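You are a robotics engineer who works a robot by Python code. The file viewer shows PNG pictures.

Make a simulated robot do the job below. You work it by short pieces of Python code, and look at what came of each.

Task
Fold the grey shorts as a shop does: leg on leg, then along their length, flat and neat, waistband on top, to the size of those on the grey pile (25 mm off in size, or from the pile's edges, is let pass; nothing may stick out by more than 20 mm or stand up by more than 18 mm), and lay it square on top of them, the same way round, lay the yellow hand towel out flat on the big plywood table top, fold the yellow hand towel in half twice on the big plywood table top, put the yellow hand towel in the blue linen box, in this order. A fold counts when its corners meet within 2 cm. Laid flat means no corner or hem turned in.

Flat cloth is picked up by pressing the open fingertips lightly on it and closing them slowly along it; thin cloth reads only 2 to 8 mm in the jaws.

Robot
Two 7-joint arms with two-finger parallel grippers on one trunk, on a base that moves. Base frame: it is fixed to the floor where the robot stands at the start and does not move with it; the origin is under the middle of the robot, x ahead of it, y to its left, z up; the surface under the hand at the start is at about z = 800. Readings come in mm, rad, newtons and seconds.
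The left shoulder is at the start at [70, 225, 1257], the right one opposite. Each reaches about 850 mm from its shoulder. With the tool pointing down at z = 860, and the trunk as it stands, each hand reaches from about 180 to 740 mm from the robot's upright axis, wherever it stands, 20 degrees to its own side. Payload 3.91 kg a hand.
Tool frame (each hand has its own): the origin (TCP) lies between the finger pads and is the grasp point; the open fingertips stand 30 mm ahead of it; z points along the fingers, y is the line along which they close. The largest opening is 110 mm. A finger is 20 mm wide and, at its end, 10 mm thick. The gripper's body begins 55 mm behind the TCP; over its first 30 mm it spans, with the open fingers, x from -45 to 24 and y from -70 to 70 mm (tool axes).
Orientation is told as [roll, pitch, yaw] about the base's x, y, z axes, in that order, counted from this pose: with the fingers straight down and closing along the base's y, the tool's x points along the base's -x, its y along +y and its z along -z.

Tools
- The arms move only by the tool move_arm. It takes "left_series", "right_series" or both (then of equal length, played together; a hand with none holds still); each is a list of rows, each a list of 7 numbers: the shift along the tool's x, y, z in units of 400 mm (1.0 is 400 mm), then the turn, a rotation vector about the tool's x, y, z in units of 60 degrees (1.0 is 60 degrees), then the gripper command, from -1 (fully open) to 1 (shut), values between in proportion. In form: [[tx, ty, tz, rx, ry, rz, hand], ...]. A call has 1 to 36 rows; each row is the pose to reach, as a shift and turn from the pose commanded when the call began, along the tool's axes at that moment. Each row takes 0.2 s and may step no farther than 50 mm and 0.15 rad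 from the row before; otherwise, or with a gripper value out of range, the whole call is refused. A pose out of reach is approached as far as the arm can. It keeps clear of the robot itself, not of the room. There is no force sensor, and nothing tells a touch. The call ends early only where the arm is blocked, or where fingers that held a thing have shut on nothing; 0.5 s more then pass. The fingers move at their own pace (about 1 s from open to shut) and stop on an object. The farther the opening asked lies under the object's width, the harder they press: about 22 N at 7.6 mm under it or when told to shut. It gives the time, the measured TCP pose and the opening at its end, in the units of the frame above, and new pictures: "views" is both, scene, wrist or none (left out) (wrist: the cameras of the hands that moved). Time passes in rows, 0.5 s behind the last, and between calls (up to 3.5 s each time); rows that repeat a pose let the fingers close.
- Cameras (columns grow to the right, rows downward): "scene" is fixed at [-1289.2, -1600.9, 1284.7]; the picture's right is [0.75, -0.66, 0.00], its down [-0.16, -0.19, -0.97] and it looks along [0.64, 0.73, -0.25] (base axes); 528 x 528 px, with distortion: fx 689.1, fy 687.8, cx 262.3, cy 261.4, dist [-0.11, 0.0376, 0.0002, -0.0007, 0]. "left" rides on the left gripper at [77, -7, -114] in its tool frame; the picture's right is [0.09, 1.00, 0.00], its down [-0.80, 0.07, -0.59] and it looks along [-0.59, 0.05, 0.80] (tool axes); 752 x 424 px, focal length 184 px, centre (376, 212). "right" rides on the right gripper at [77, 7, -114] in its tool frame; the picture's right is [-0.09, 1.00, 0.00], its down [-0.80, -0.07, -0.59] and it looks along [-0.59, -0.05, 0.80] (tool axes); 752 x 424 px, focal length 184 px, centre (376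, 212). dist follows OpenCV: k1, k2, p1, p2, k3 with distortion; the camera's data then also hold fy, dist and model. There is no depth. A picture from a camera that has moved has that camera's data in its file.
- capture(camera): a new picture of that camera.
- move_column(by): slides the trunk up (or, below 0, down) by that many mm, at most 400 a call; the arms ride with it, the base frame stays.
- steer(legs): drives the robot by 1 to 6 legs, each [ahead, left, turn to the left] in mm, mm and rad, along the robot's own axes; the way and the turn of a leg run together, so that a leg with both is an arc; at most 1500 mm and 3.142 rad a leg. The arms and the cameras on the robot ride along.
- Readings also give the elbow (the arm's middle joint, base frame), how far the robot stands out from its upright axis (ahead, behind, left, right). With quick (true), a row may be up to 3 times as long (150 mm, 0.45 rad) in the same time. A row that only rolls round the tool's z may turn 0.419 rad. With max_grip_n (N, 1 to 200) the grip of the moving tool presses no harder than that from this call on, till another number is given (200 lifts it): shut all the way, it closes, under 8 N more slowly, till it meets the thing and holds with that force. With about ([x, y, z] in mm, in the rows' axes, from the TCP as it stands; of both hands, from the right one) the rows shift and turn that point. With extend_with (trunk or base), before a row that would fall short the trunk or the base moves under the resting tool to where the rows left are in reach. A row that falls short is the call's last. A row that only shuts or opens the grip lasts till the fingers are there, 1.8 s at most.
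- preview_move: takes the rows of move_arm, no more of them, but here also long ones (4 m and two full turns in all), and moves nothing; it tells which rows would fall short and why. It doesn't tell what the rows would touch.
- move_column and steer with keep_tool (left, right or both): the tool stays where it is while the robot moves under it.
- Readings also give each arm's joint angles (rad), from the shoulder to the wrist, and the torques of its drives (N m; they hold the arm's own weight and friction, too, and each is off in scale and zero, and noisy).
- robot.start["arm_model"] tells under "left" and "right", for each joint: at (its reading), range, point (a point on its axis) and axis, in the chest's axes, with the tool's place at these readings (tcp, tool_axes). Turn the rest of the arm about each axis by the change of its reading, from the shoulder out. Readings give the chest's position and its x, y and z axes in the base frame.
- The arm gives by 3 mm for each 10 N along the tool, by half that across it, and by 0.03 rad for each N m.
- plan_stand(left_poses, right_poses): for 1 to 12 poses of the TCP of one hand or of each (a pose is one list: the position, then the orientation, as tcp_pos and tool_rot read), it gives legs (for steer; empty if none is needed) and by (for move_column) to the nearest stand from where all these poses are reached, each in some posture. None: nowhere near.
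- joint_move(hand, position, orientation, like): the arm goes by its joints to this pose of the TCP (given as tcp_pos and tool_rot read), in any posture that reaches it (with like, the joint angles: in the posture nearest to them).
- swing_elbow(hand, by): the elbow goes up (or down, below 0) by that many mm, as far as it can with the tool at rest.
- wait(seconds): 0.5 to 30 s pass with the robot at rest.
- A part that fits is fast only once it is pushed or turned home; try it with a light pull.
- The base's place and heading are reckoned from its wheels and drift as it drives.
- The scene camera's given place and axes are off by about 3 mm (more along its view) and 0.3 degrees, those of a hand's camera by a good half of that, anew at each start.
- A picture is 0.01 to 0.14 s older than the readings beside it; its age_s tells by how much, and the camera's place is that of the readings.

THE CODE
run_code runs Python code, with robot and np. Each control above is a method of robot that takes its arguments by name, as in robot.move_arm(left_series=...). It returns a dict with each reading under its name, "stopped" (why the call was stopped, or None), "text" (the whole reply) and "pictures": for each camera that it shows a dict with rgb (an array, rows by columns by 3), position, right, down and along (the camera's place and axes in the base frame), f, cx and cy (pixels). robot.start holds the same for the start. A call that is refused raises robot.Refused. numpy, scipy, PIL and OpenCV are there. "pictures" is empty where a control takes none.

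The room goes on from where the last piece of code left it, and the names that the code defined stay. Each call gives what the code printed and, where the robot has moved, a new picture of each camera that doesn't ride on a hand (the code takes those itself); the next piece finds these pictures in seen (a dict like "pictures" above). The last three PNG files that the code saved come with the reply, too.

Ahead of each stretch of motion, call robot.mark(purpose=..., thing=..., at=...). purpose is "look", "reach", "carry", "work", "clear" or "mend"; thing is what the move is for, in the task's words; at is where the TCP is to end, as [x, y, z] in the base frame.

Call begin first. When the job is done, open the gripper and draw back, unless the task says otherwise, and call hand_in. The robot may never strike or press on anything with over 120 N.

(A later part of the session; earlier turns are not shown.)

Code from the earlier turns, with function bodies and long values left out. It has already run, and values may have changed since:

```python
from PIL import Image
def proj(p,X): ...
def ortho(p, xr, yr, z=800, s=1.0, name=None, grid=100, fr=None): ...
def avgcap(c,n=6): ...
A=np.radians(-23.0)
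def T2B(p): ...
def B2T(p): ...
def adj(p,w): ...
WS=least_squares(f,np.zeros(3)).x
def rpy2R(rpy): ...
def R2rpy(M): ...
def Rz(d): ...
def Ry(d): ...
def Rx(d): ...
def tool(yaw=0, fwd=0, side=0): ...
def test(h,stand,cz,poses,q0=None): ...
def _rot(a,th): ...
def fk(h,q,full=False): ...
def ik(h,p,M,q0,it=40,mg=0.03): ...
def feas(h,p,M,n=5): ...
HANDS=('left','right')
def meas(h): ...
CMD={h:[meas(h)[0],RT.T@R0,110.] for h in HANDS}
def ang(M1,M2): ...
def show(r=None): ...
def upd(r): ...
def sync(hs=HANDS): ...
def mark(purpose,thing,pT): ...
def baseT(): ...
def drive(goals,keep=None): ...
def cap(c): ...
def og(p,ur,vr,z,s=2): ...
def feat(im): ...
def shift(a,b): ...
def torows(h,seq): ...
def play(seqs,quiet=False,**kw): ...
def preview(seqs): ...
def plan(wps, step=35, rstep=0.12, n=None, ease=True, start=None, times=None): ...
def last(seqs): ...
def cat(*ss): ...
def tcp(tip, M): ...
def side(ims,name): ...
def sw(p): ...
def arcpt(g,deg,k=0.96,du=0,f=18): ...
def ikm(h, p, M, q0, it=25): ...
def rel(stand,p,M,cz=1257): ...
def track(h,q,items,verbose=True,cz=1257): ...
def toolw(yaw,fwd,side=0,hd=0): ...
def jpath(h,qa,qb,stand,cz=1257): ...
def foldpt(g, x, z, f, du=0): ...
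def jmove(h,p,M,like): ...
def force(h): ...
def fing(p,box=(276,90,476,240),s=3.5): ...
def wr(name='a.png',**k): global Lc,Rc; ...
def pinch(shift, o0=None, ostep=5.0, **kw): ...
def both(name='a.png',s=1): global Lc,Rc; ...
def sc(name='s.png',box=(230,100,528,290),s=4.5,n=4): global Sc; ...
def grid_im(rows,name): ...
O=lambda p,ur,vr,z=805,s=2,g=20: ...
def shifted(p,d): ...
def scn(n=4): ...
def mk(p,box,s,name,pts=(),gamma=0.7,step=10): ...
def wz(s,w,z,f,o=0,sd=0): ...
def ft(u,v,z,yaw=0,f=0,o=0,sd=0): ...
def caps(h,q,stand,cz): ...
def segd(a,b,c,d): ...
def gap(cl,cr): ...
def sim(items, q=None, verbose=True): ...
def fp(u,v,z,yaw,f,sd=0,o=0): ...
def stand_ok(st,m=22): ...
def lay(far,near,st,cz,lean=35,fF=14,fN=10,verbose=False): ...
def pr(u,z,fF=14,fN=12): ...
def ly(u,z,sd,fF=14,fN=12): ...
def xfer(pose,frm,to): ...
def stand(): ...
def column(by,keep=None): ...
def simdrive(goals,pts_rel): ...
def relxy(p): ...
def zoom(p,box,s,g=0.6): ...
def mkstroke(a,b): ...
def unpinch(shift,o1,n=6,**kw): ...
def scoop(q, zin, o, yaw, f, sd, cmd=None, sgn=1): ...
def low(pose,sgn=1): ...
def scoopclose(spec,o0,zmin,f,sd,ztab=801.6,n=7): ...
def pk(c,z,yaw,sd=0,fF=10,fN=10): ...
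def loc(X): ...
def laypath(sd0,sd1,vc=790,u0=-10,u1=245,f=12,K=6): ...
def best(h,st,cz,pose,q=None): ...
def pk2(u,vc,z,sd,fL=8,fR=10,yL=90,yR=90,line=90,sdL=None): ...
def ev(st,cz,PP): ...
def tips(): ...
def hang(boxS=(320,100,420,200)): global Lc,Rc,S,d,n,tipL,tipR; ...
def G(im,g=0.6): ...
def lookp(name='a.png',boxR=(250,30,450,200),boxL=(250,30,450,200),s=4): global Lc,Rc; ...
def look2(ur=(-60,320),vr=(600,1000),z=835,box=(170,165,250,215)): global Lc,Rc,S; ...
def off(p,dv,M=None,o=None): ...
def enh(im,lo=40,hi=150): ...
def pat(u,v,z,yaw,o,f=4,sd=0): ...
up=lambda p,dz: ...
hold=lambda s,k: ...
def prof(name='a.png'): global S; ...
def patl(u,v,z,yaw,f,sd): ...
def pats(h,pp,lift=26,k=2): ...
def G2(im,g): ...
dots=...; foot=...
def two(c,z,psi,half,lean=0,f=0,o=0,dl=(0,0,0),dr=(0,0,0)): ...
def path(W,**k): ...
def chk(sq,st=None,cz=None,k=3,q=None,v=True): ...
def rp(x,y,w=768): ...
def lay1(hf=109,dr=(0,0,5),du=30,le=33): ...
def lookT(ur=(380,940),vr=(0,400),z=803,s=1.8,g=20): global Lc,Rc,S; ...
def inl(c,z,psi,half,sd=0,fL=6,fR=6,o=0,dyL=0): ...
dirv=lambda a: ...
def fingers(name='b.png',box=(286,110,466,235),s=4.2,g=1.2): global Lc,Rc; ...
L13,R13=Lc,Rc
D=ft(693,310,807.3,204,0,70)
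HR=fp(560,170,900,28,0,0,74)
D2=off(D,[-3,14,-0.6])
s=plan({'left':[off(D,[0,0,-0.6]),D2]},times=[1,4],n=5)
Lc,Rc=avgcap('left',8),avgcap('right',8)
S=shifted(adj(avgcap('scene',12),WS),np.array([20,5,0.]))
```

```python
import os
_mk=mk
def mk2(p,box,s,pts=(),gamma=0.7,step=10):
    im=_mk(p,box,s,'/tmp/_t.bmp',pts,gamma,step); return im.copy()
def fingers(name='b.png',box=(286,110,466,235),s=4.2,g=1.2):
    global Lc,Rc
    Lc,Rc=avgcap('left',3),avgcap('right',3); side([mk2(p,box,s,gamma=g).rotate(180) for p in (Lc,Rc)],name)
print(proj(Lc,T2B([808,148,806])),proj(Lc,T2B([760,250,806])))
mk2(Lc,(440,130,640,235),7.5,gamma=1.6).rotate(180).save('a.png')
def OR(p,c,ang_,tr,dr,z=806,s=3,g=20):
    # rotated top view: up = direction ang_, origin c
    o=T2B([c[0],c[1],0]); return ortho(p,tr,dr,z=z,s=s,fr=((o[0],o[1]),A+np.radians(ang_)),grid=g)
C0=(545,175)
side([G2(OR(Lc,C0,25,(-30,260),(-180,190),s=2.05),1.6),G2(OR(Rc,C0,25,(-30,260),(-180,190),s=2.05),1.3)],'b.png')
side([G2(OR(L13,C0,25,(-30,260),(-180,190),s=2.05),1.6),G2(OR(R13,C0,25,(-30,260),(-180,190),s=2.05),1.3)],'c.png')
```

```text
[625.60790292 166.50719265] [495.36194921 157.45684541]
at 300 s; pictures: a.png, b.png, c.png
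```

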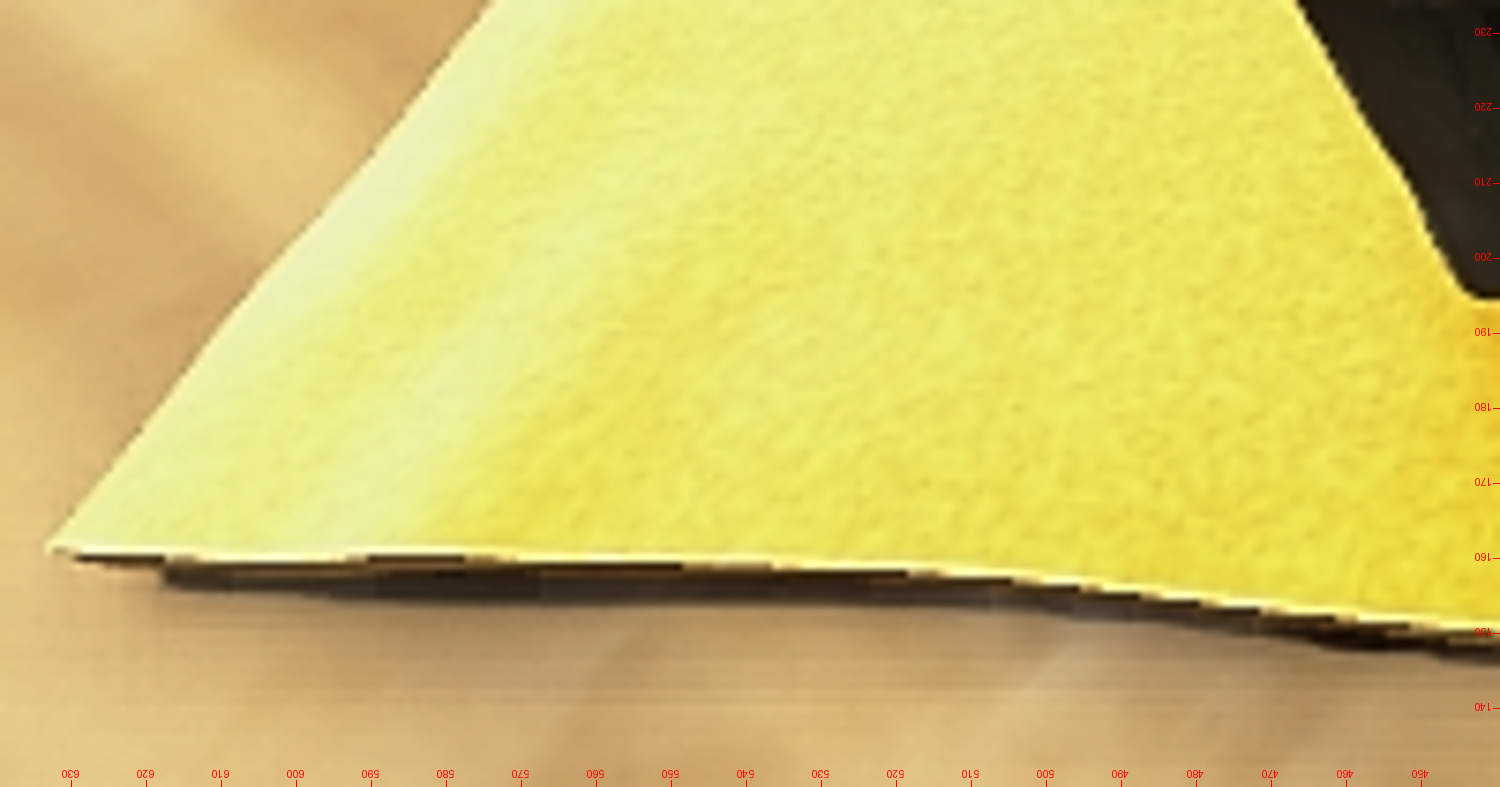

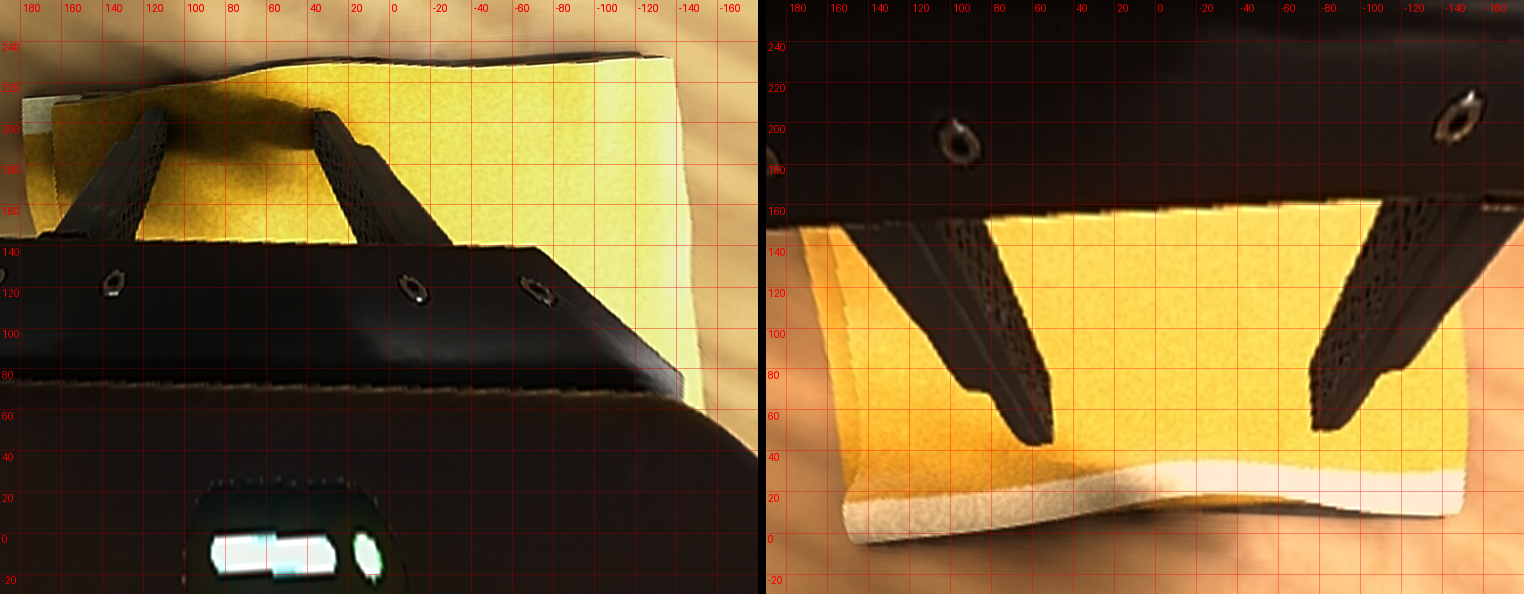

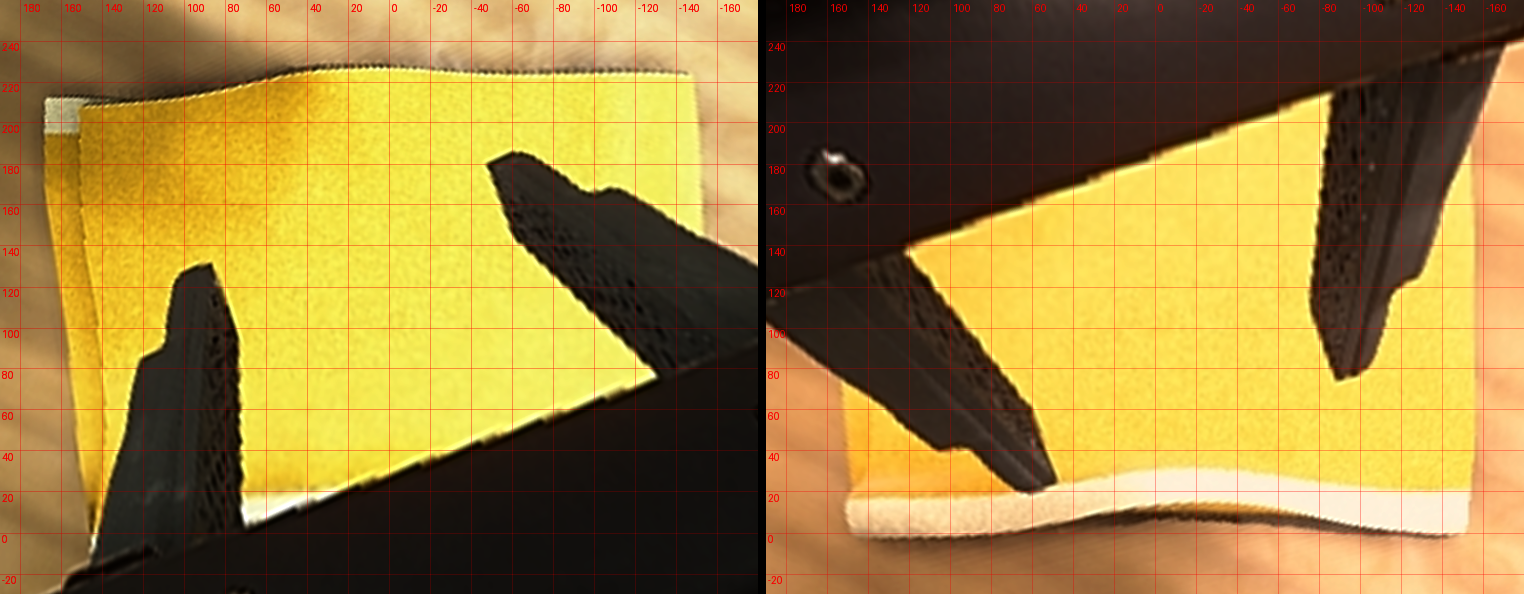

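```python
def TD(t,d,c=C0,a=25): return np.array(c,float)+t*dirv(a)+d*dirv(a+90)
qL,qR=TD(15,116),TD(29,-122); ps=118.4; LN=10.5
gl=scoop(qL,807.2,32,ps+180,0,LN,sgn=-1); gr=scoop(qR,807.2,32,ps,0,-LN,sgn=1)
cl=tuple(CMD['left']); cr=tuple(CMD['right'])
midL=two((600,215),890,80,112,4,o=50)
s=plan({'left':[up(cl,30),midL['left'],up(gl,32)],'right':[off(cr,[4,-8,0]),off(midL['right'],[8,0,0]),up(gr,32)]},step=30,rstep=0.13); r=preview(s); print(len(s['left']),chk(s,v=False)[:3])
if 'every row' in r['text']:
    mark('mend','yellow hand towel',gr[0]); play(s)
    Lc,Rc=avgcap('left',4),avgcap('right',4)
    def toTD(P,c=C0,a=25): x=np.array(P[:2])-c; return np.array([x@dirv(a),x@dirv(a+90)])
    side([dots(G2(OR(Lc,C0,25,(-50,70),(60,180),s=6,g=10),1.3),(-50,70),(60,180),6,[toTD(x) for x in foot(gl)]),dots(G2(OR(Rc,C0,25,(-50,70),(-180,-60),s=6,g=10),1.2),(-50,70),(-180,-60),6,[toTD(x) for x in foot(gr)])],'a.png')
    fingers('b.png',box=(286,90,466,235))
```

```text
preview: every row is in reach
17 (np.float64(0.34), 97, 365)
t 303.9 stopped: None | base T [160.9 195.5] 0.1 chest z 1333.4
  left [490.9 276.6 865.2] err [ 0.   0.2 -0.6] [ 0.4 -0.2 -0. ] open 31.0 q [ 1.22  0.4  -1.95  1.9  -1.26 -0.65  1.99] elb [ 492.  521. 1229.]
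  right [604.2  67.3 865.7] err [ 0.   0.7 -0.1] [ 0.1 -0.2 -0.3] open 32.4 q [ 1.48  0.56 -2.19  1.74 -0.77 -0.3   0.62] elb [ 493. -177. 1300.]
at 304 s; pictures: scene, a.png, b.png
```

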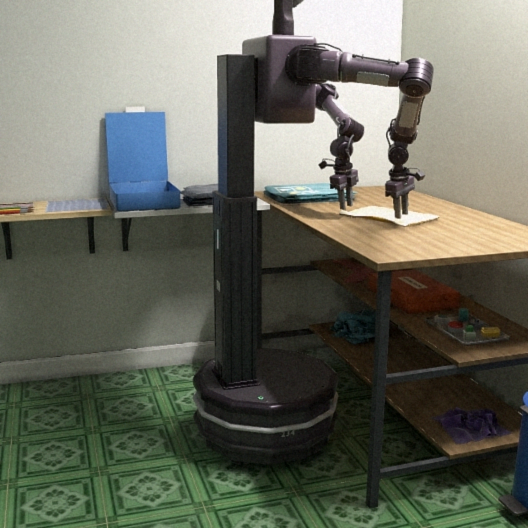

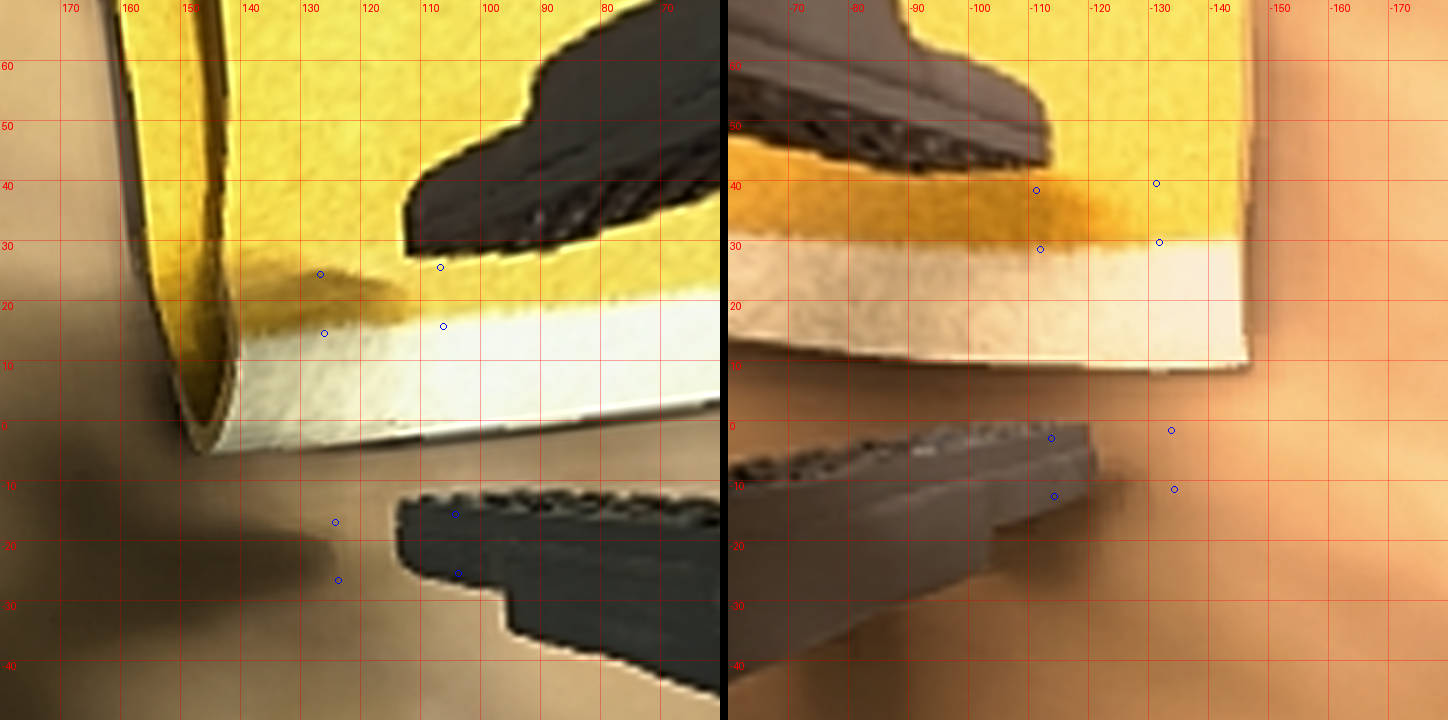

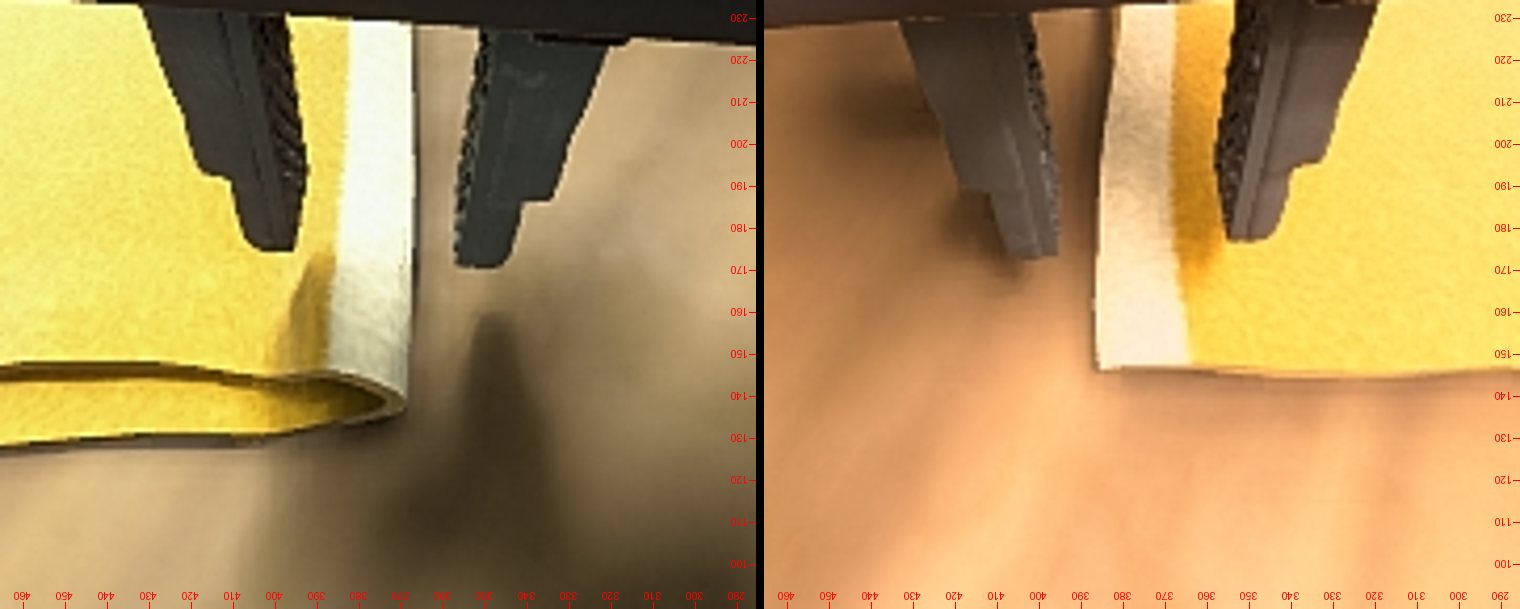

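```python
d3=np.array([*dirv(115),0])
gl=scoop(TD(14,123),807.4,32,ps+180,0,LN,sgn=-1); gr=scoop(TD(29,-116),807.4,32,ps,0,-LN,sgn=1)
GG={'left':gl,'right':gr}
s=plan({h:[off(GG[h],-13*d3+[0,0,16]),off(GG[h],-11*d3+[0,0,8]),off(GG[h],-5*d3+[0,0,4]),off(GG[h],[0,0,2.5]),GG[h]] for h in HANDS},times=[2,1.2,1.6,1.4,1],n=8,ease=False)
play(s)
Lc,Rc=avgcap('left',4),avgcap('right',4)
side([G2(OR(Lc,C0,25,(-40,240),(80,200),z=806,s=3.6,g=10),1.3),G2(OR(Lc,C0,25,(-40,80),(80,200),z=806,s=6,g=10),1.3),G2(OR(Rc,C0,25,(-40,80),(-180,-80),s=4,g=10),1.2)],'a.png')
fingers('b.png',box=(286,90,466,235))
```

```text
t 305.9 stopped: None | base T [160.9 195.4] 0.1 chest z 1332.6
  left [486.9 282.5 834.4] err [-0.1  0.2  0.4] [ 0.4 -0.2 -0.1] open 31.0 q [ 1.17  0.41 -2.    1.83 -1.16 -0.69  1.91] elb [ 484.  523. 1214.]
  right [601.1  72.4 834.4] err [-0.6  0.4  0.4] [ 0.1 -0.2 -0.4] open 32.4 q [ 1.37  0.54 -2.14  1.66 -0.75 -0.34  0.56] elb [ 491. -172. 1270.]
at 306 s; pictures: scene, a.png, b.png
```

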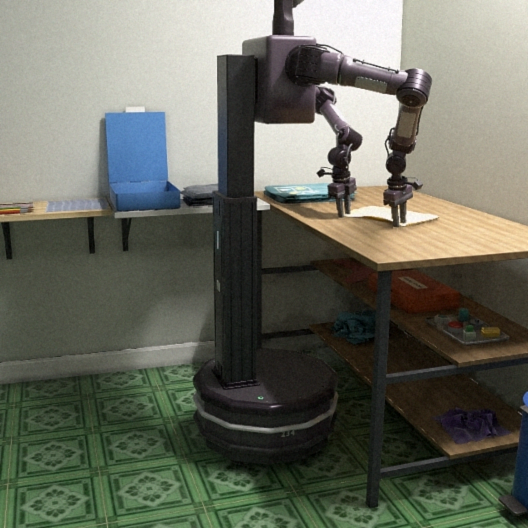

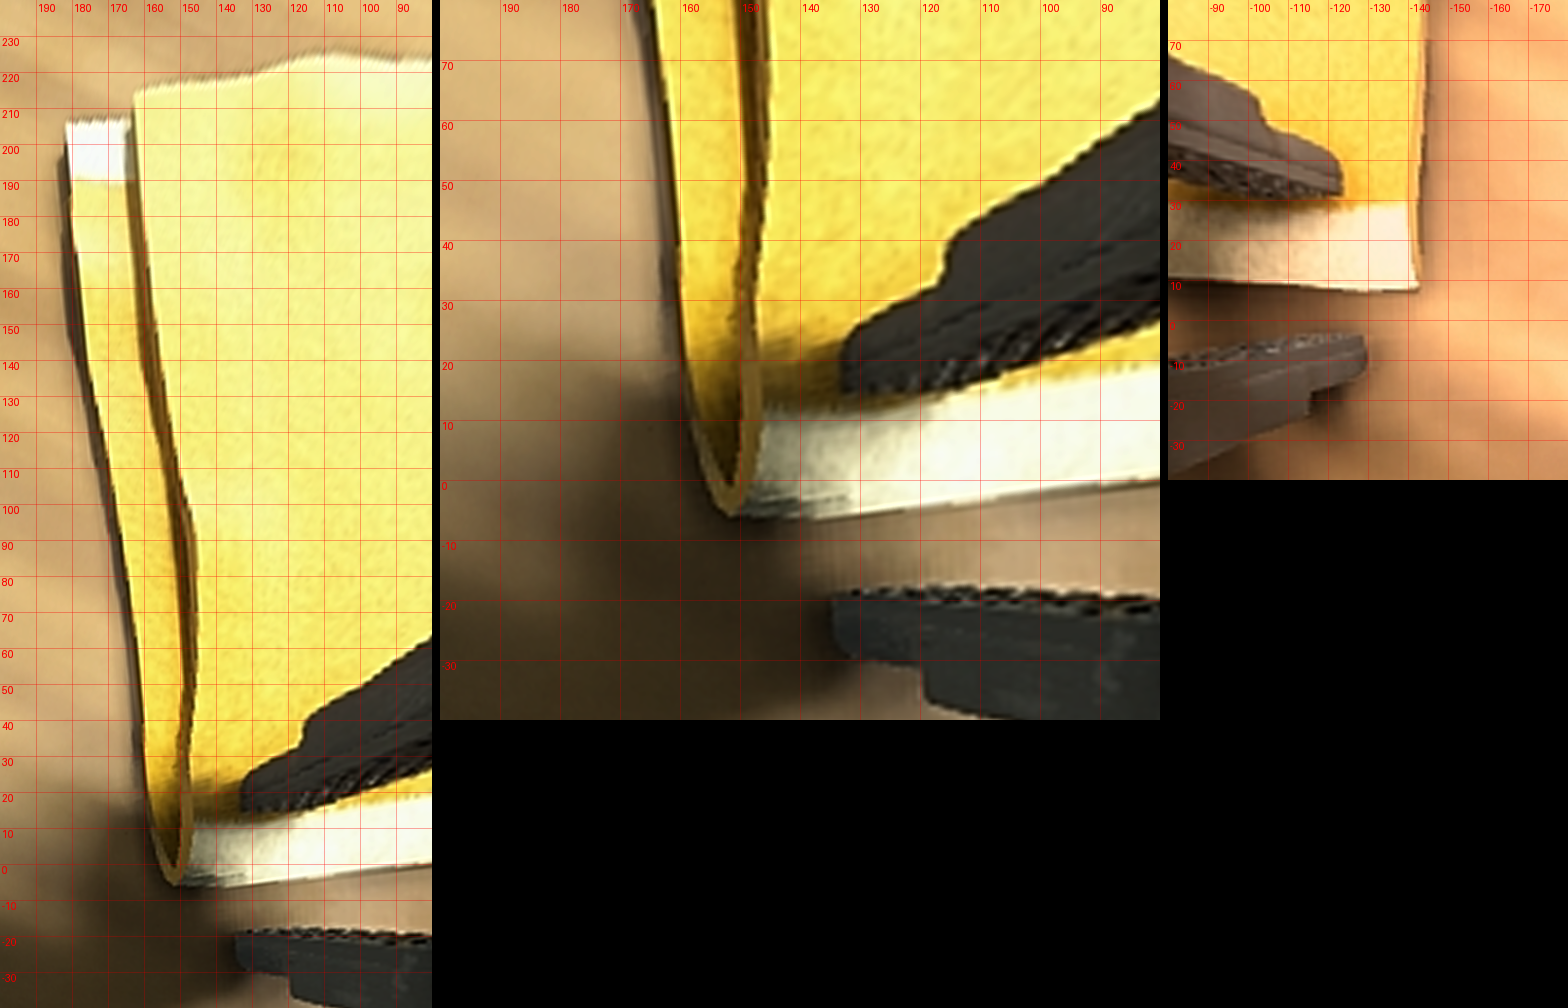

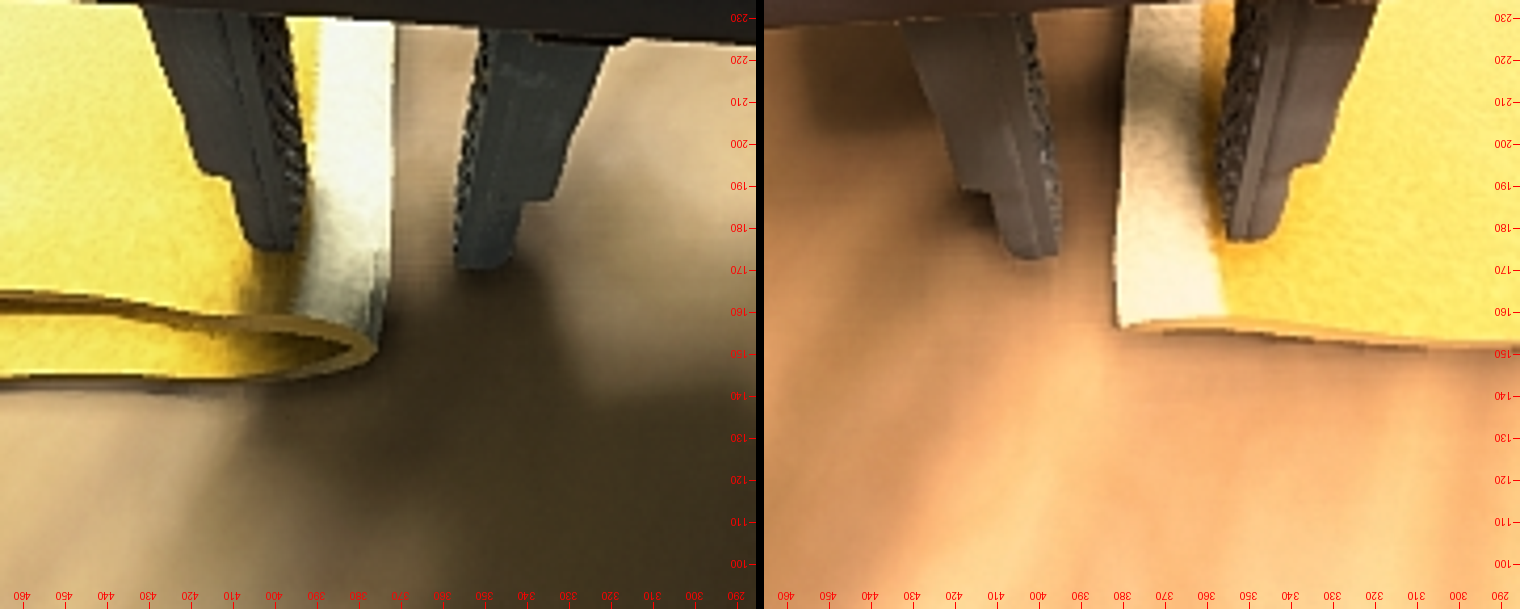

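```python
qR=TD(208,-119)
gr=scoop(qR,807.2,28,25,4,9,sgn=-1)
gl=ft(*TD(190,138),807,204,0,0)
cl=tuple(CMD['left']); cr=tuple(CMD['right'])
hl=(gl[0]+[0,0,115],gl[1],20); hr=up(gr,112)
s=plan({'left':[up(cl,30),fp(570,325,900,255,0,4,28),hl],'right':[up(cr,30),fp(680,95,900,75,2,0,30),hr]},step=30,rstep=0.13); r=preview(s); print(len(s['left']),chk(s,v=False)[:3])
print(sim([(stand(),1262,{'left':gl,'right':gr}),(stand(),1262,two(TD(118,15),805,25,88)),(stand(),1262,two((520,190),815,90,88,38))])[:3])
```

```text
preview: every row is in reach
17 (np.float64(0.35), 117, 344)
   l [ 1.5  0.6 -2.1  1.5 -1.1  0.  -0.2] 0.4 r [ 1.4 -0.1 -2.3  0.4 -0.9  0.7  2. ] 0.24 gap 131 wall 359
   l [ 1.5  0.1 -2.1  1.  -1.1  0.2 -0.2] 0.38 r [ 1.5  0.1 -2.   1.5 -1.1 -0.1  2.6] 0.37 gap 47 wall 484
   l [ 1.   0.7 -1.9  2.2 -0.6 -1.4  0.8] 0.35 r [ 1.4  0.2 -2.3  2.1 -1.2 -1.1  2. ] 0.25 gap 66 wall 321
(np.float64(0.24), 47, 321)
at 306 s; pictures: scene
```

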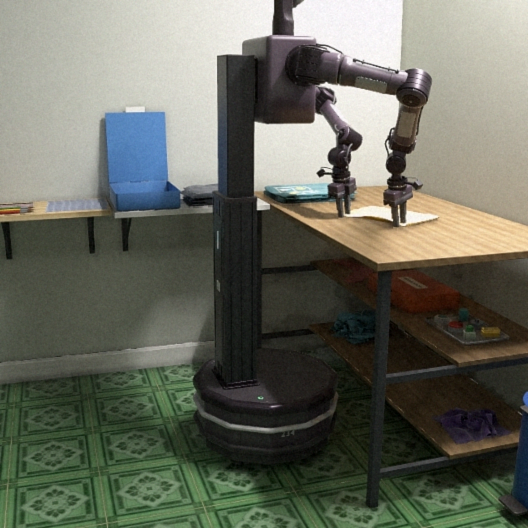

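```python
gr=scoop(qR,807.2,28,25,6,9,sgn=-1)
hl=(gl[0]+[0,0,132],gl[1],0); hr=up(gr,132)
s=plan({'left':[up(cl,30),fp(570,325,905,255,0,4,20),hl],'right':[up(cr,30),fp(680,95,905,75,2,0,30),hr]},step=30,rstep=0.13); r=preview(s)
print(sim([(stand(),1236,{'left':gl,'right':gr}),(stand(),1236,two(TD(118,15),805,25,88)),(stand(),1236,two((530,190),815,90,88,38))])[:3])
if 'every row' in r['text']:
    mark('mend','yellow hand towel',gr[0]); play(s); column(-96)
    Lc,Rc=avgcap('left',4),avgcap('right',4)
    side([dots(G2(OR(Lc,C0,25,(140,260),(90,210),s=6,g=10),1.3),(140,260),(90,210),6,[toTD(x) for x in foot(gl)]),dots(G2(OR(Rc,C0,25,(140,260),(-180,-60),z=808,s=6,g=10),1.5),(140,260),(-180,-60),6,[toTD(x) for x in foot(gr)])],'a.png')
    G2(OR(Lc,C0,25,(180,270),(-180,0),z=805,s=7,g=10),1.5).save('b.png')
```

```text
preview: every row is in reach
   l [ 1.6  0.6 -2.1  1.5 -1.1  0.1 -0.2] 0.39 r [ 1.4 -0.  -2.   0.5 -1.1  0.4  1.8] 0.38 gap 131 wall 356
   l [ 1.6  0.1 -2.1  1.  -1.1  0.3 -0.2] 0.38 r [ 1.6  0.1 -2.   1.6 -1.1 -0.   2.6] 0.36 gap 48 wall 478
   l [ 0.9  0.7 -1.6  2.2 -1.1 -1.4  1.2] 0.32 r [ 1.5  0.2 -2.3  2.2 -1.3 -1.   2.1] 0.21 gap 64 wall 331
(np.float64(0.21), 48, 331)
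t 310.4 stopped: None | base T [160.9 195.4] 0.1 chest z 1330.8
  left [658.3 379.8 969. ] err [-0.6 -0.5 -0. ] [0.2 0.1 0.1] open 0.0 q [ 1.68  0.62 -2.04  1.62 -1.16  0.06 -0.16] elb [ 482.  579. 1349.]
  right [788.4 136.8 968. ] err [-0.4 -0.1  0.5] [ 0.2 -0.  -0.2] open 29.4 q [ 1.42  0.14 -1.66  0.74 -1.25  0.12  1.77] elb [ 528.  -52. 1285.]
t 312.1 stopped: None | base T [160.9 195.4] 0.1 chest z 1236.3
  left [657.8 379.7 873.9] err [-0.6 -0.5 -0. ] [ 0.2 -0.   0.1] open 0.0 q [ 1.68  0.62 -2.04  1.62 -1.16  0.06 -0.16] elb [ 482.  578. 1254.]
  right [788.6 137.  872.7] err [-0.4 -0.1  0.5] [ 0.2 -0.  -0.4] open 29.4 q [ 1.44  0.13 -1.7   0.74 -1.23  0.15  1.78] elb [ 528.  -49. 1193.]
at 312 s; pictures: scene, a.png, b.png
```

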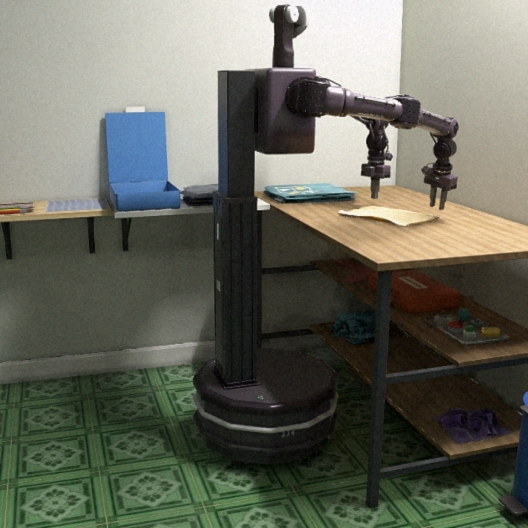

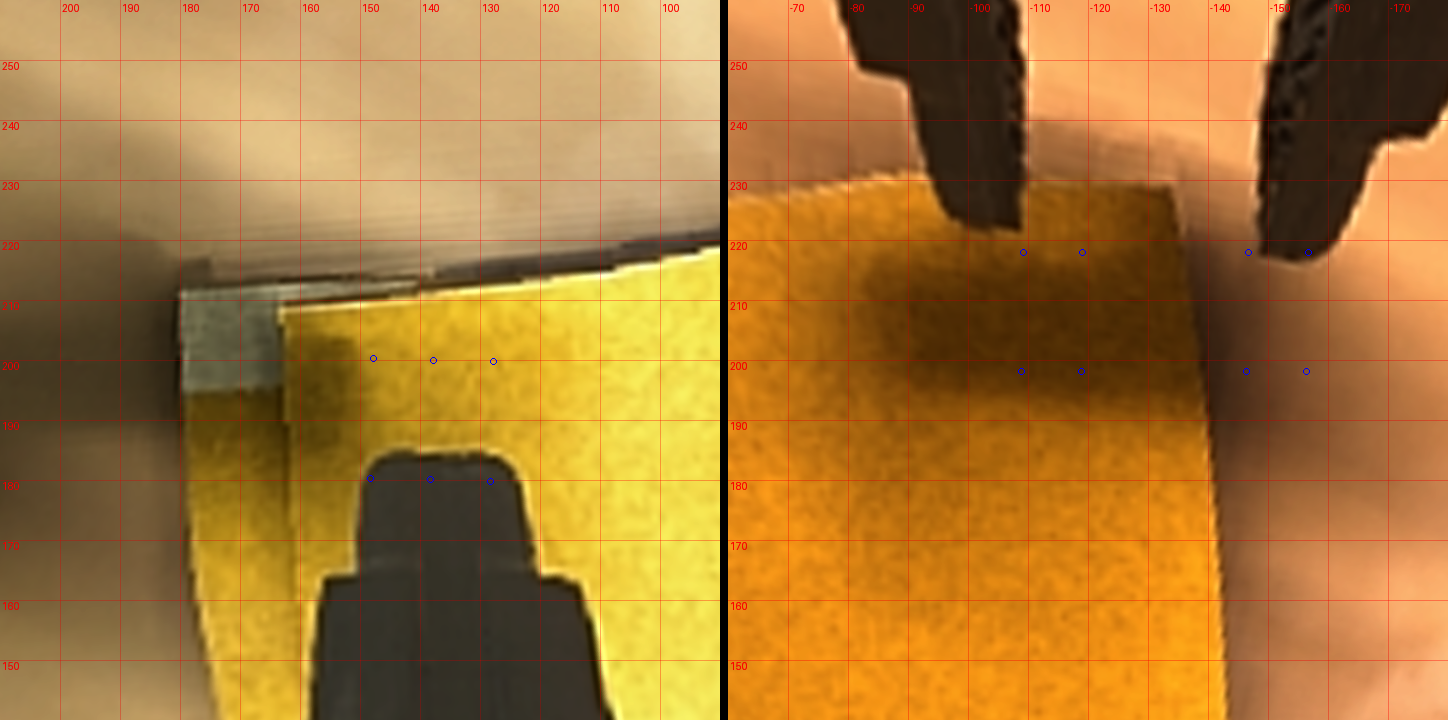

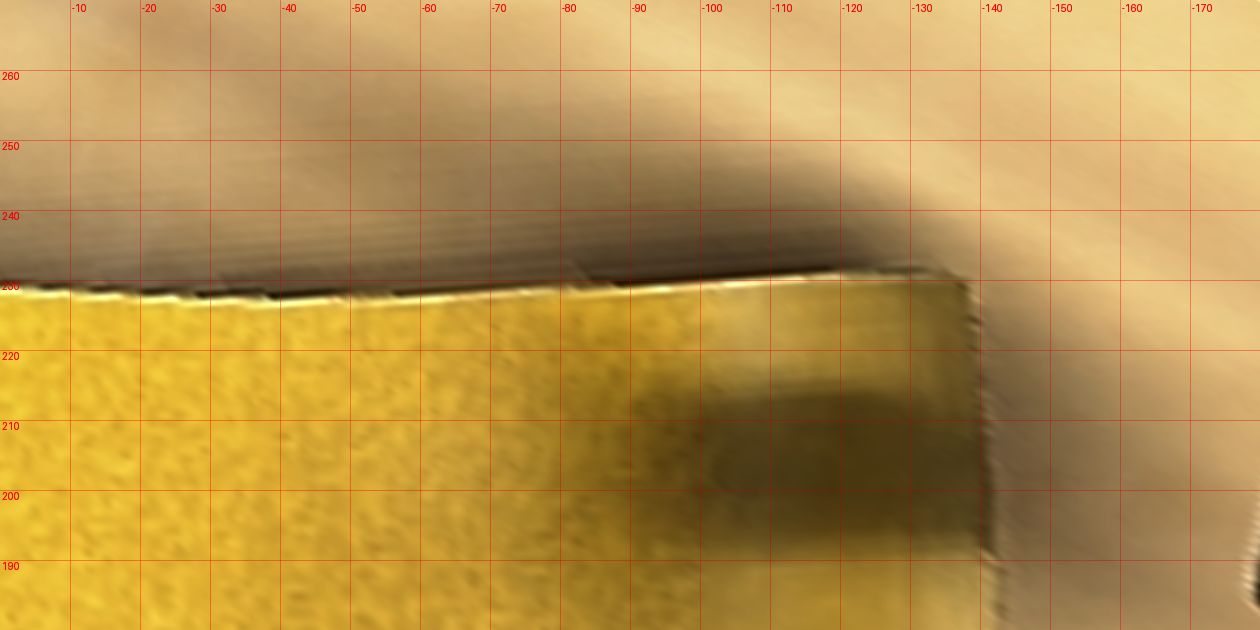

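```python
qR=TD(208,-120.5)
g0=scoop(qR,807.5,23,25,4,12,sgn=-1)
gl=ft(*TD(191,138),807,204,0,0)
s=plan({'right':[up(g0,10),g0],'left':[up(gl,20),up(gl,12)]},times=[2,1.6],n=5); r=preview(s)
if 'every row' in r['text']:
    play(s,quiet=True)
    rows=[]
    for oc,oe,ln in ((19,22,12.5),(15,18.5,14),(12,15,16),(1.5,12.5,17),(1.5,7,17),(1.5,4,17),(1.5,4,17)):
        rows.append(scoop(qR,807.5,oe,25,4,ln,oc,-1))
    play({'right':rows})
    Lc,Rc=avgcap('left',4),avgcap('right',4)
    mk2(Rc,(326,130,426,235),8,gamma=0.8).rotate(180).save('a.png')
    mk2(Lc,(560,130,680,235),8,gamma=1.0).rotate(180).save('b.png')
```

```text
preview: every row is in reach
t 315.8 stopped: None | base T [160.9 195.4] 0.1 chest z 1236.3
  left [659.9 380.8 848. ] err [ 0.1  0.  -1. ] [0.2 0.1 0.1] open 0.0 q [ 1.62  0.6  -2.06  1.57 -1.12  0.04 -0.18] elb [ 487.  574. 1240.]
  right [787.7 143.5 836. ] err [ 0.6  0.3 -0.2] [ 0.2 -0.  -0.2] open 3.4 q [ 1.36 -0.04 -1.8   0.35 -1.21  0.42  1.61] elb [5.230e+02 1.000e+00 1.169e+03]
at 316 s; pictures: scene, a.png, b.png
```

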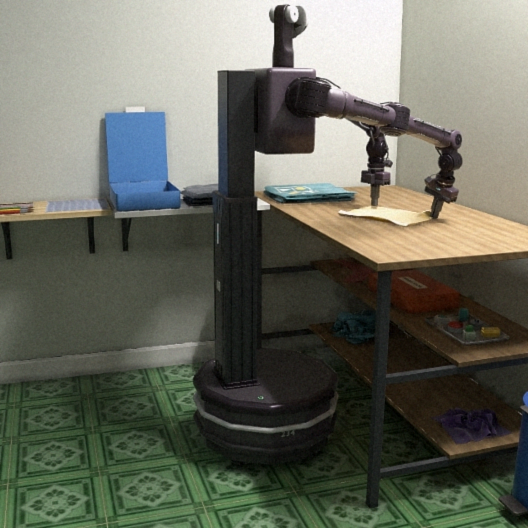

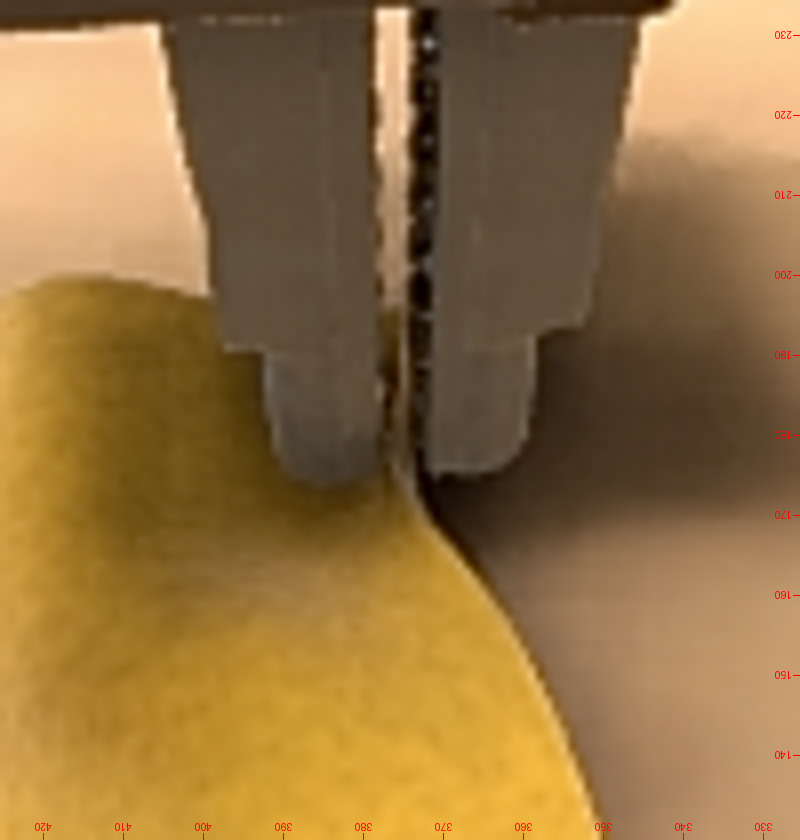

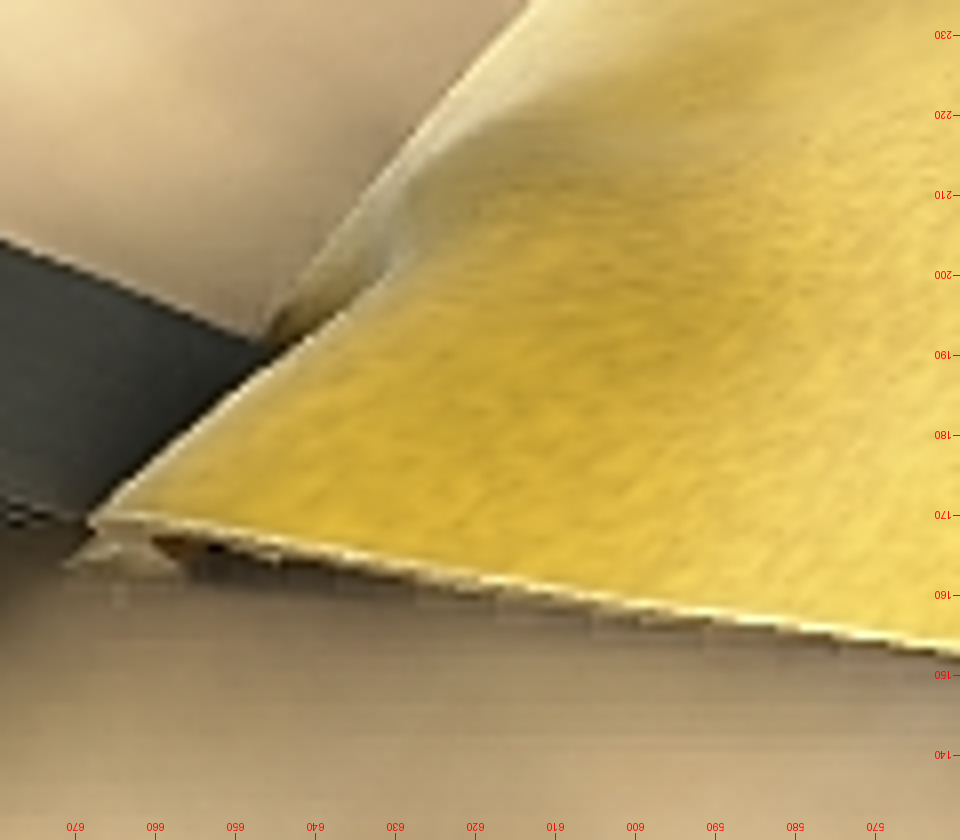

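```python
Lc,Rc=avgcap('left',8),avgcap('right',8)
side([G2(OR(Lc,C0,25,(170,270),(-190,-30),z=805,s=4.6,g=10),1.0),G2(OR(Rc,C0,25,(140,260),(-170,-50),z=808,s=6,g=10),1.0)],'a.png')
S=shifted(adj(avgcap('scene',12),WS),np.array([20,5,0.])); mk(S,(405,200,450,228),30,'c.png',gamma=1.0,step=5)
mk2(Rc,(336,140,446,215),12,gamma=0.9).rotate(180).save('b.png')
print(toTD(tips()[1]),tips()[1][2])
```

```text
[ 208.         -122.41260951] 807.5823410665618
at 316 s; pictures: a.png, c.png, b.png
```

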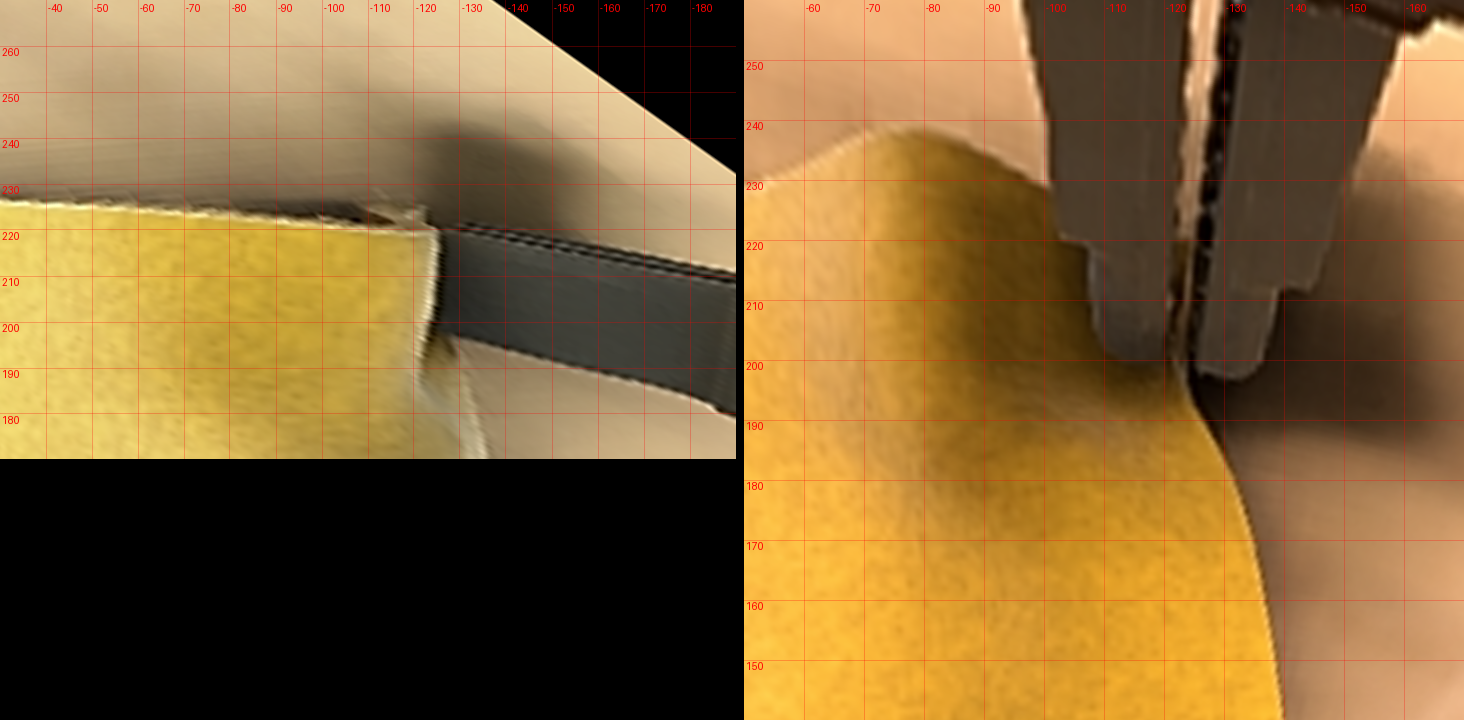

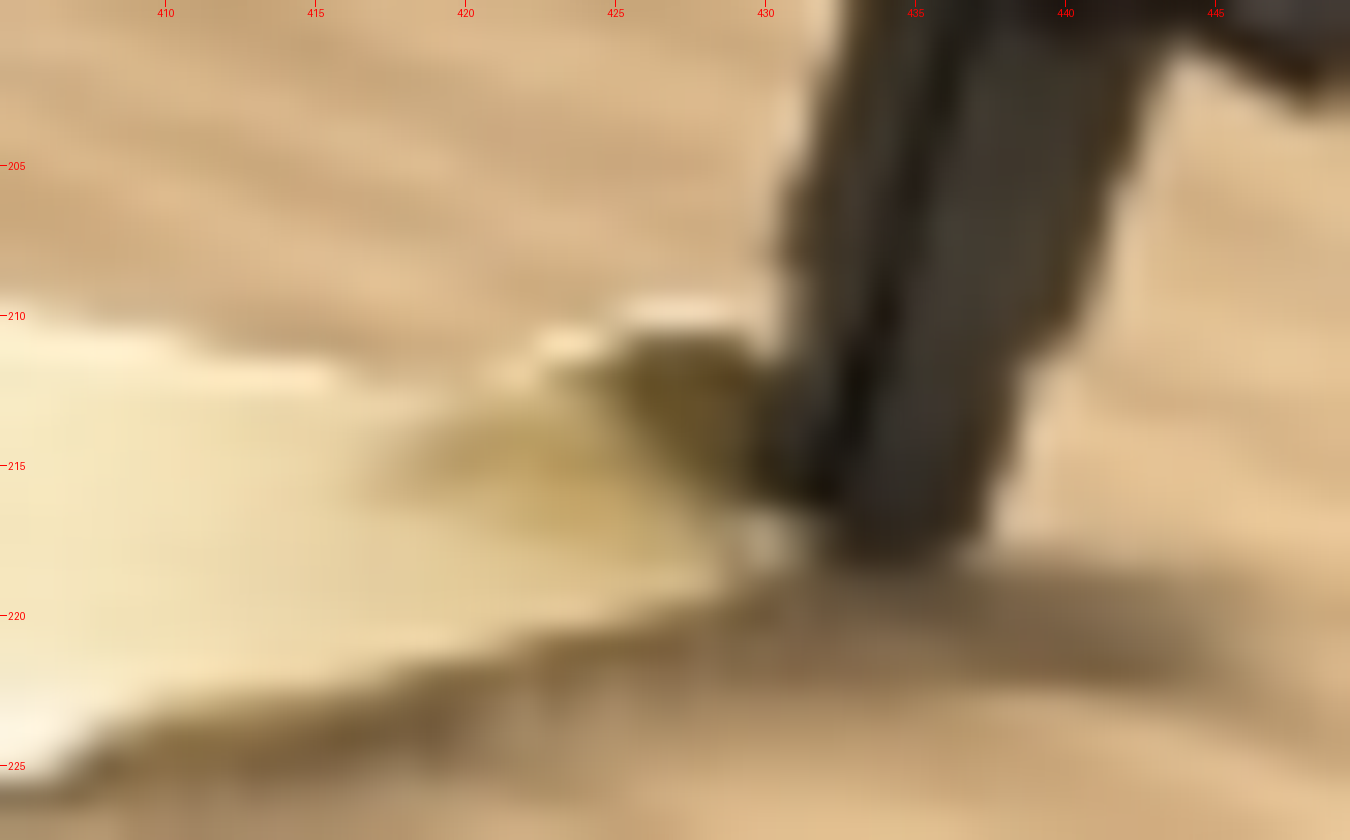

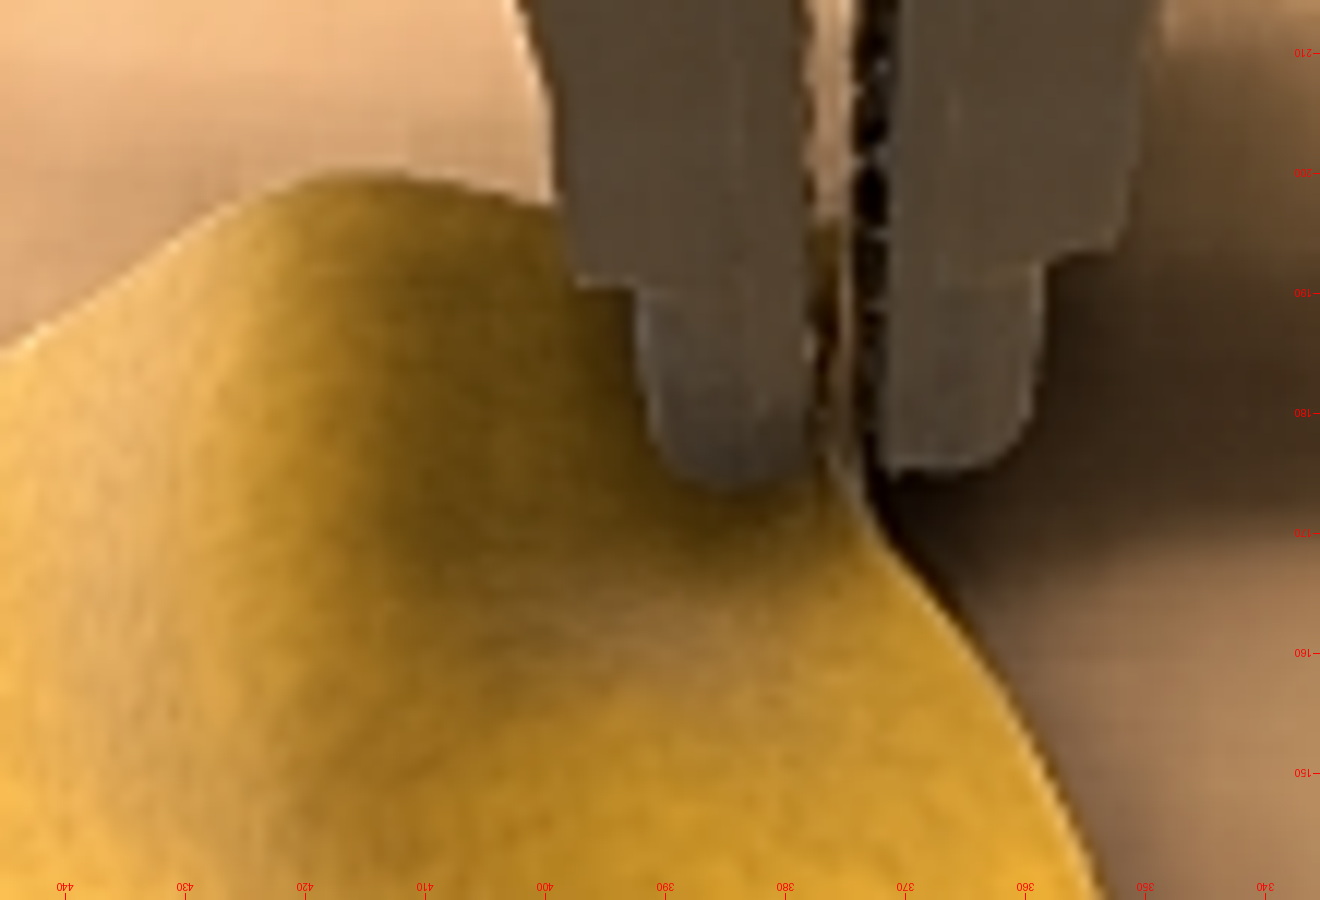

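```python
show()
print(tips())
```

```text
t 315.8 stopped: None | base T [160.9 195.4] 0.1 chest z 1236.3
  left [659.9 380.8 848. ] err [ 0.1  0.  -1. ] [0.2 0.1 0.1] open 0.0 q [ 1.62  0.6  -2.06  1.57 -1.12  0.04 -0.18] elb [ 487.  574. 1240.]
  right [787.7 143.5 836. ] err [ 0.6  0.3 -0.2] [ 0.2 -0.  -0.2] open 3.4 q [ 1.36 -0.04 -1.8   0.35 -1.21  0.42  1.61] elb [5.230e+02 1.000e+00 1.169e+03]
[array([659.7834672, 380.7905626, 819.       ]), array([785.24582395, 151.96109721, 807.58234107])]
at 316 s; pictures: none, as the robot has not moved
```

```python
Lc,Rc=avgcap('left',4),avgcap('right',4)
side([G2(OR(Lc,C0,25,(-30,280),(-180,220),z=807,s=2.2),1.5),G2(OR(Rc,C0,25,(-30,280),(-180,220),z=807,s=2.2),1.3)],'a.png')
side([Image.fromarray(Lc['rgb']).rotate(180),Image.fromarray(Rc['rgb']).rotate(180)],'b.png')
S=shifted(adj(avgcap('scene',6),WS),np.array([20,5,0.])); mk(S,(305,185,485,240),8,'c.png',gamma=1.6)
```

```text
at 316 s; pictures: a.png, b.png, c.png
```

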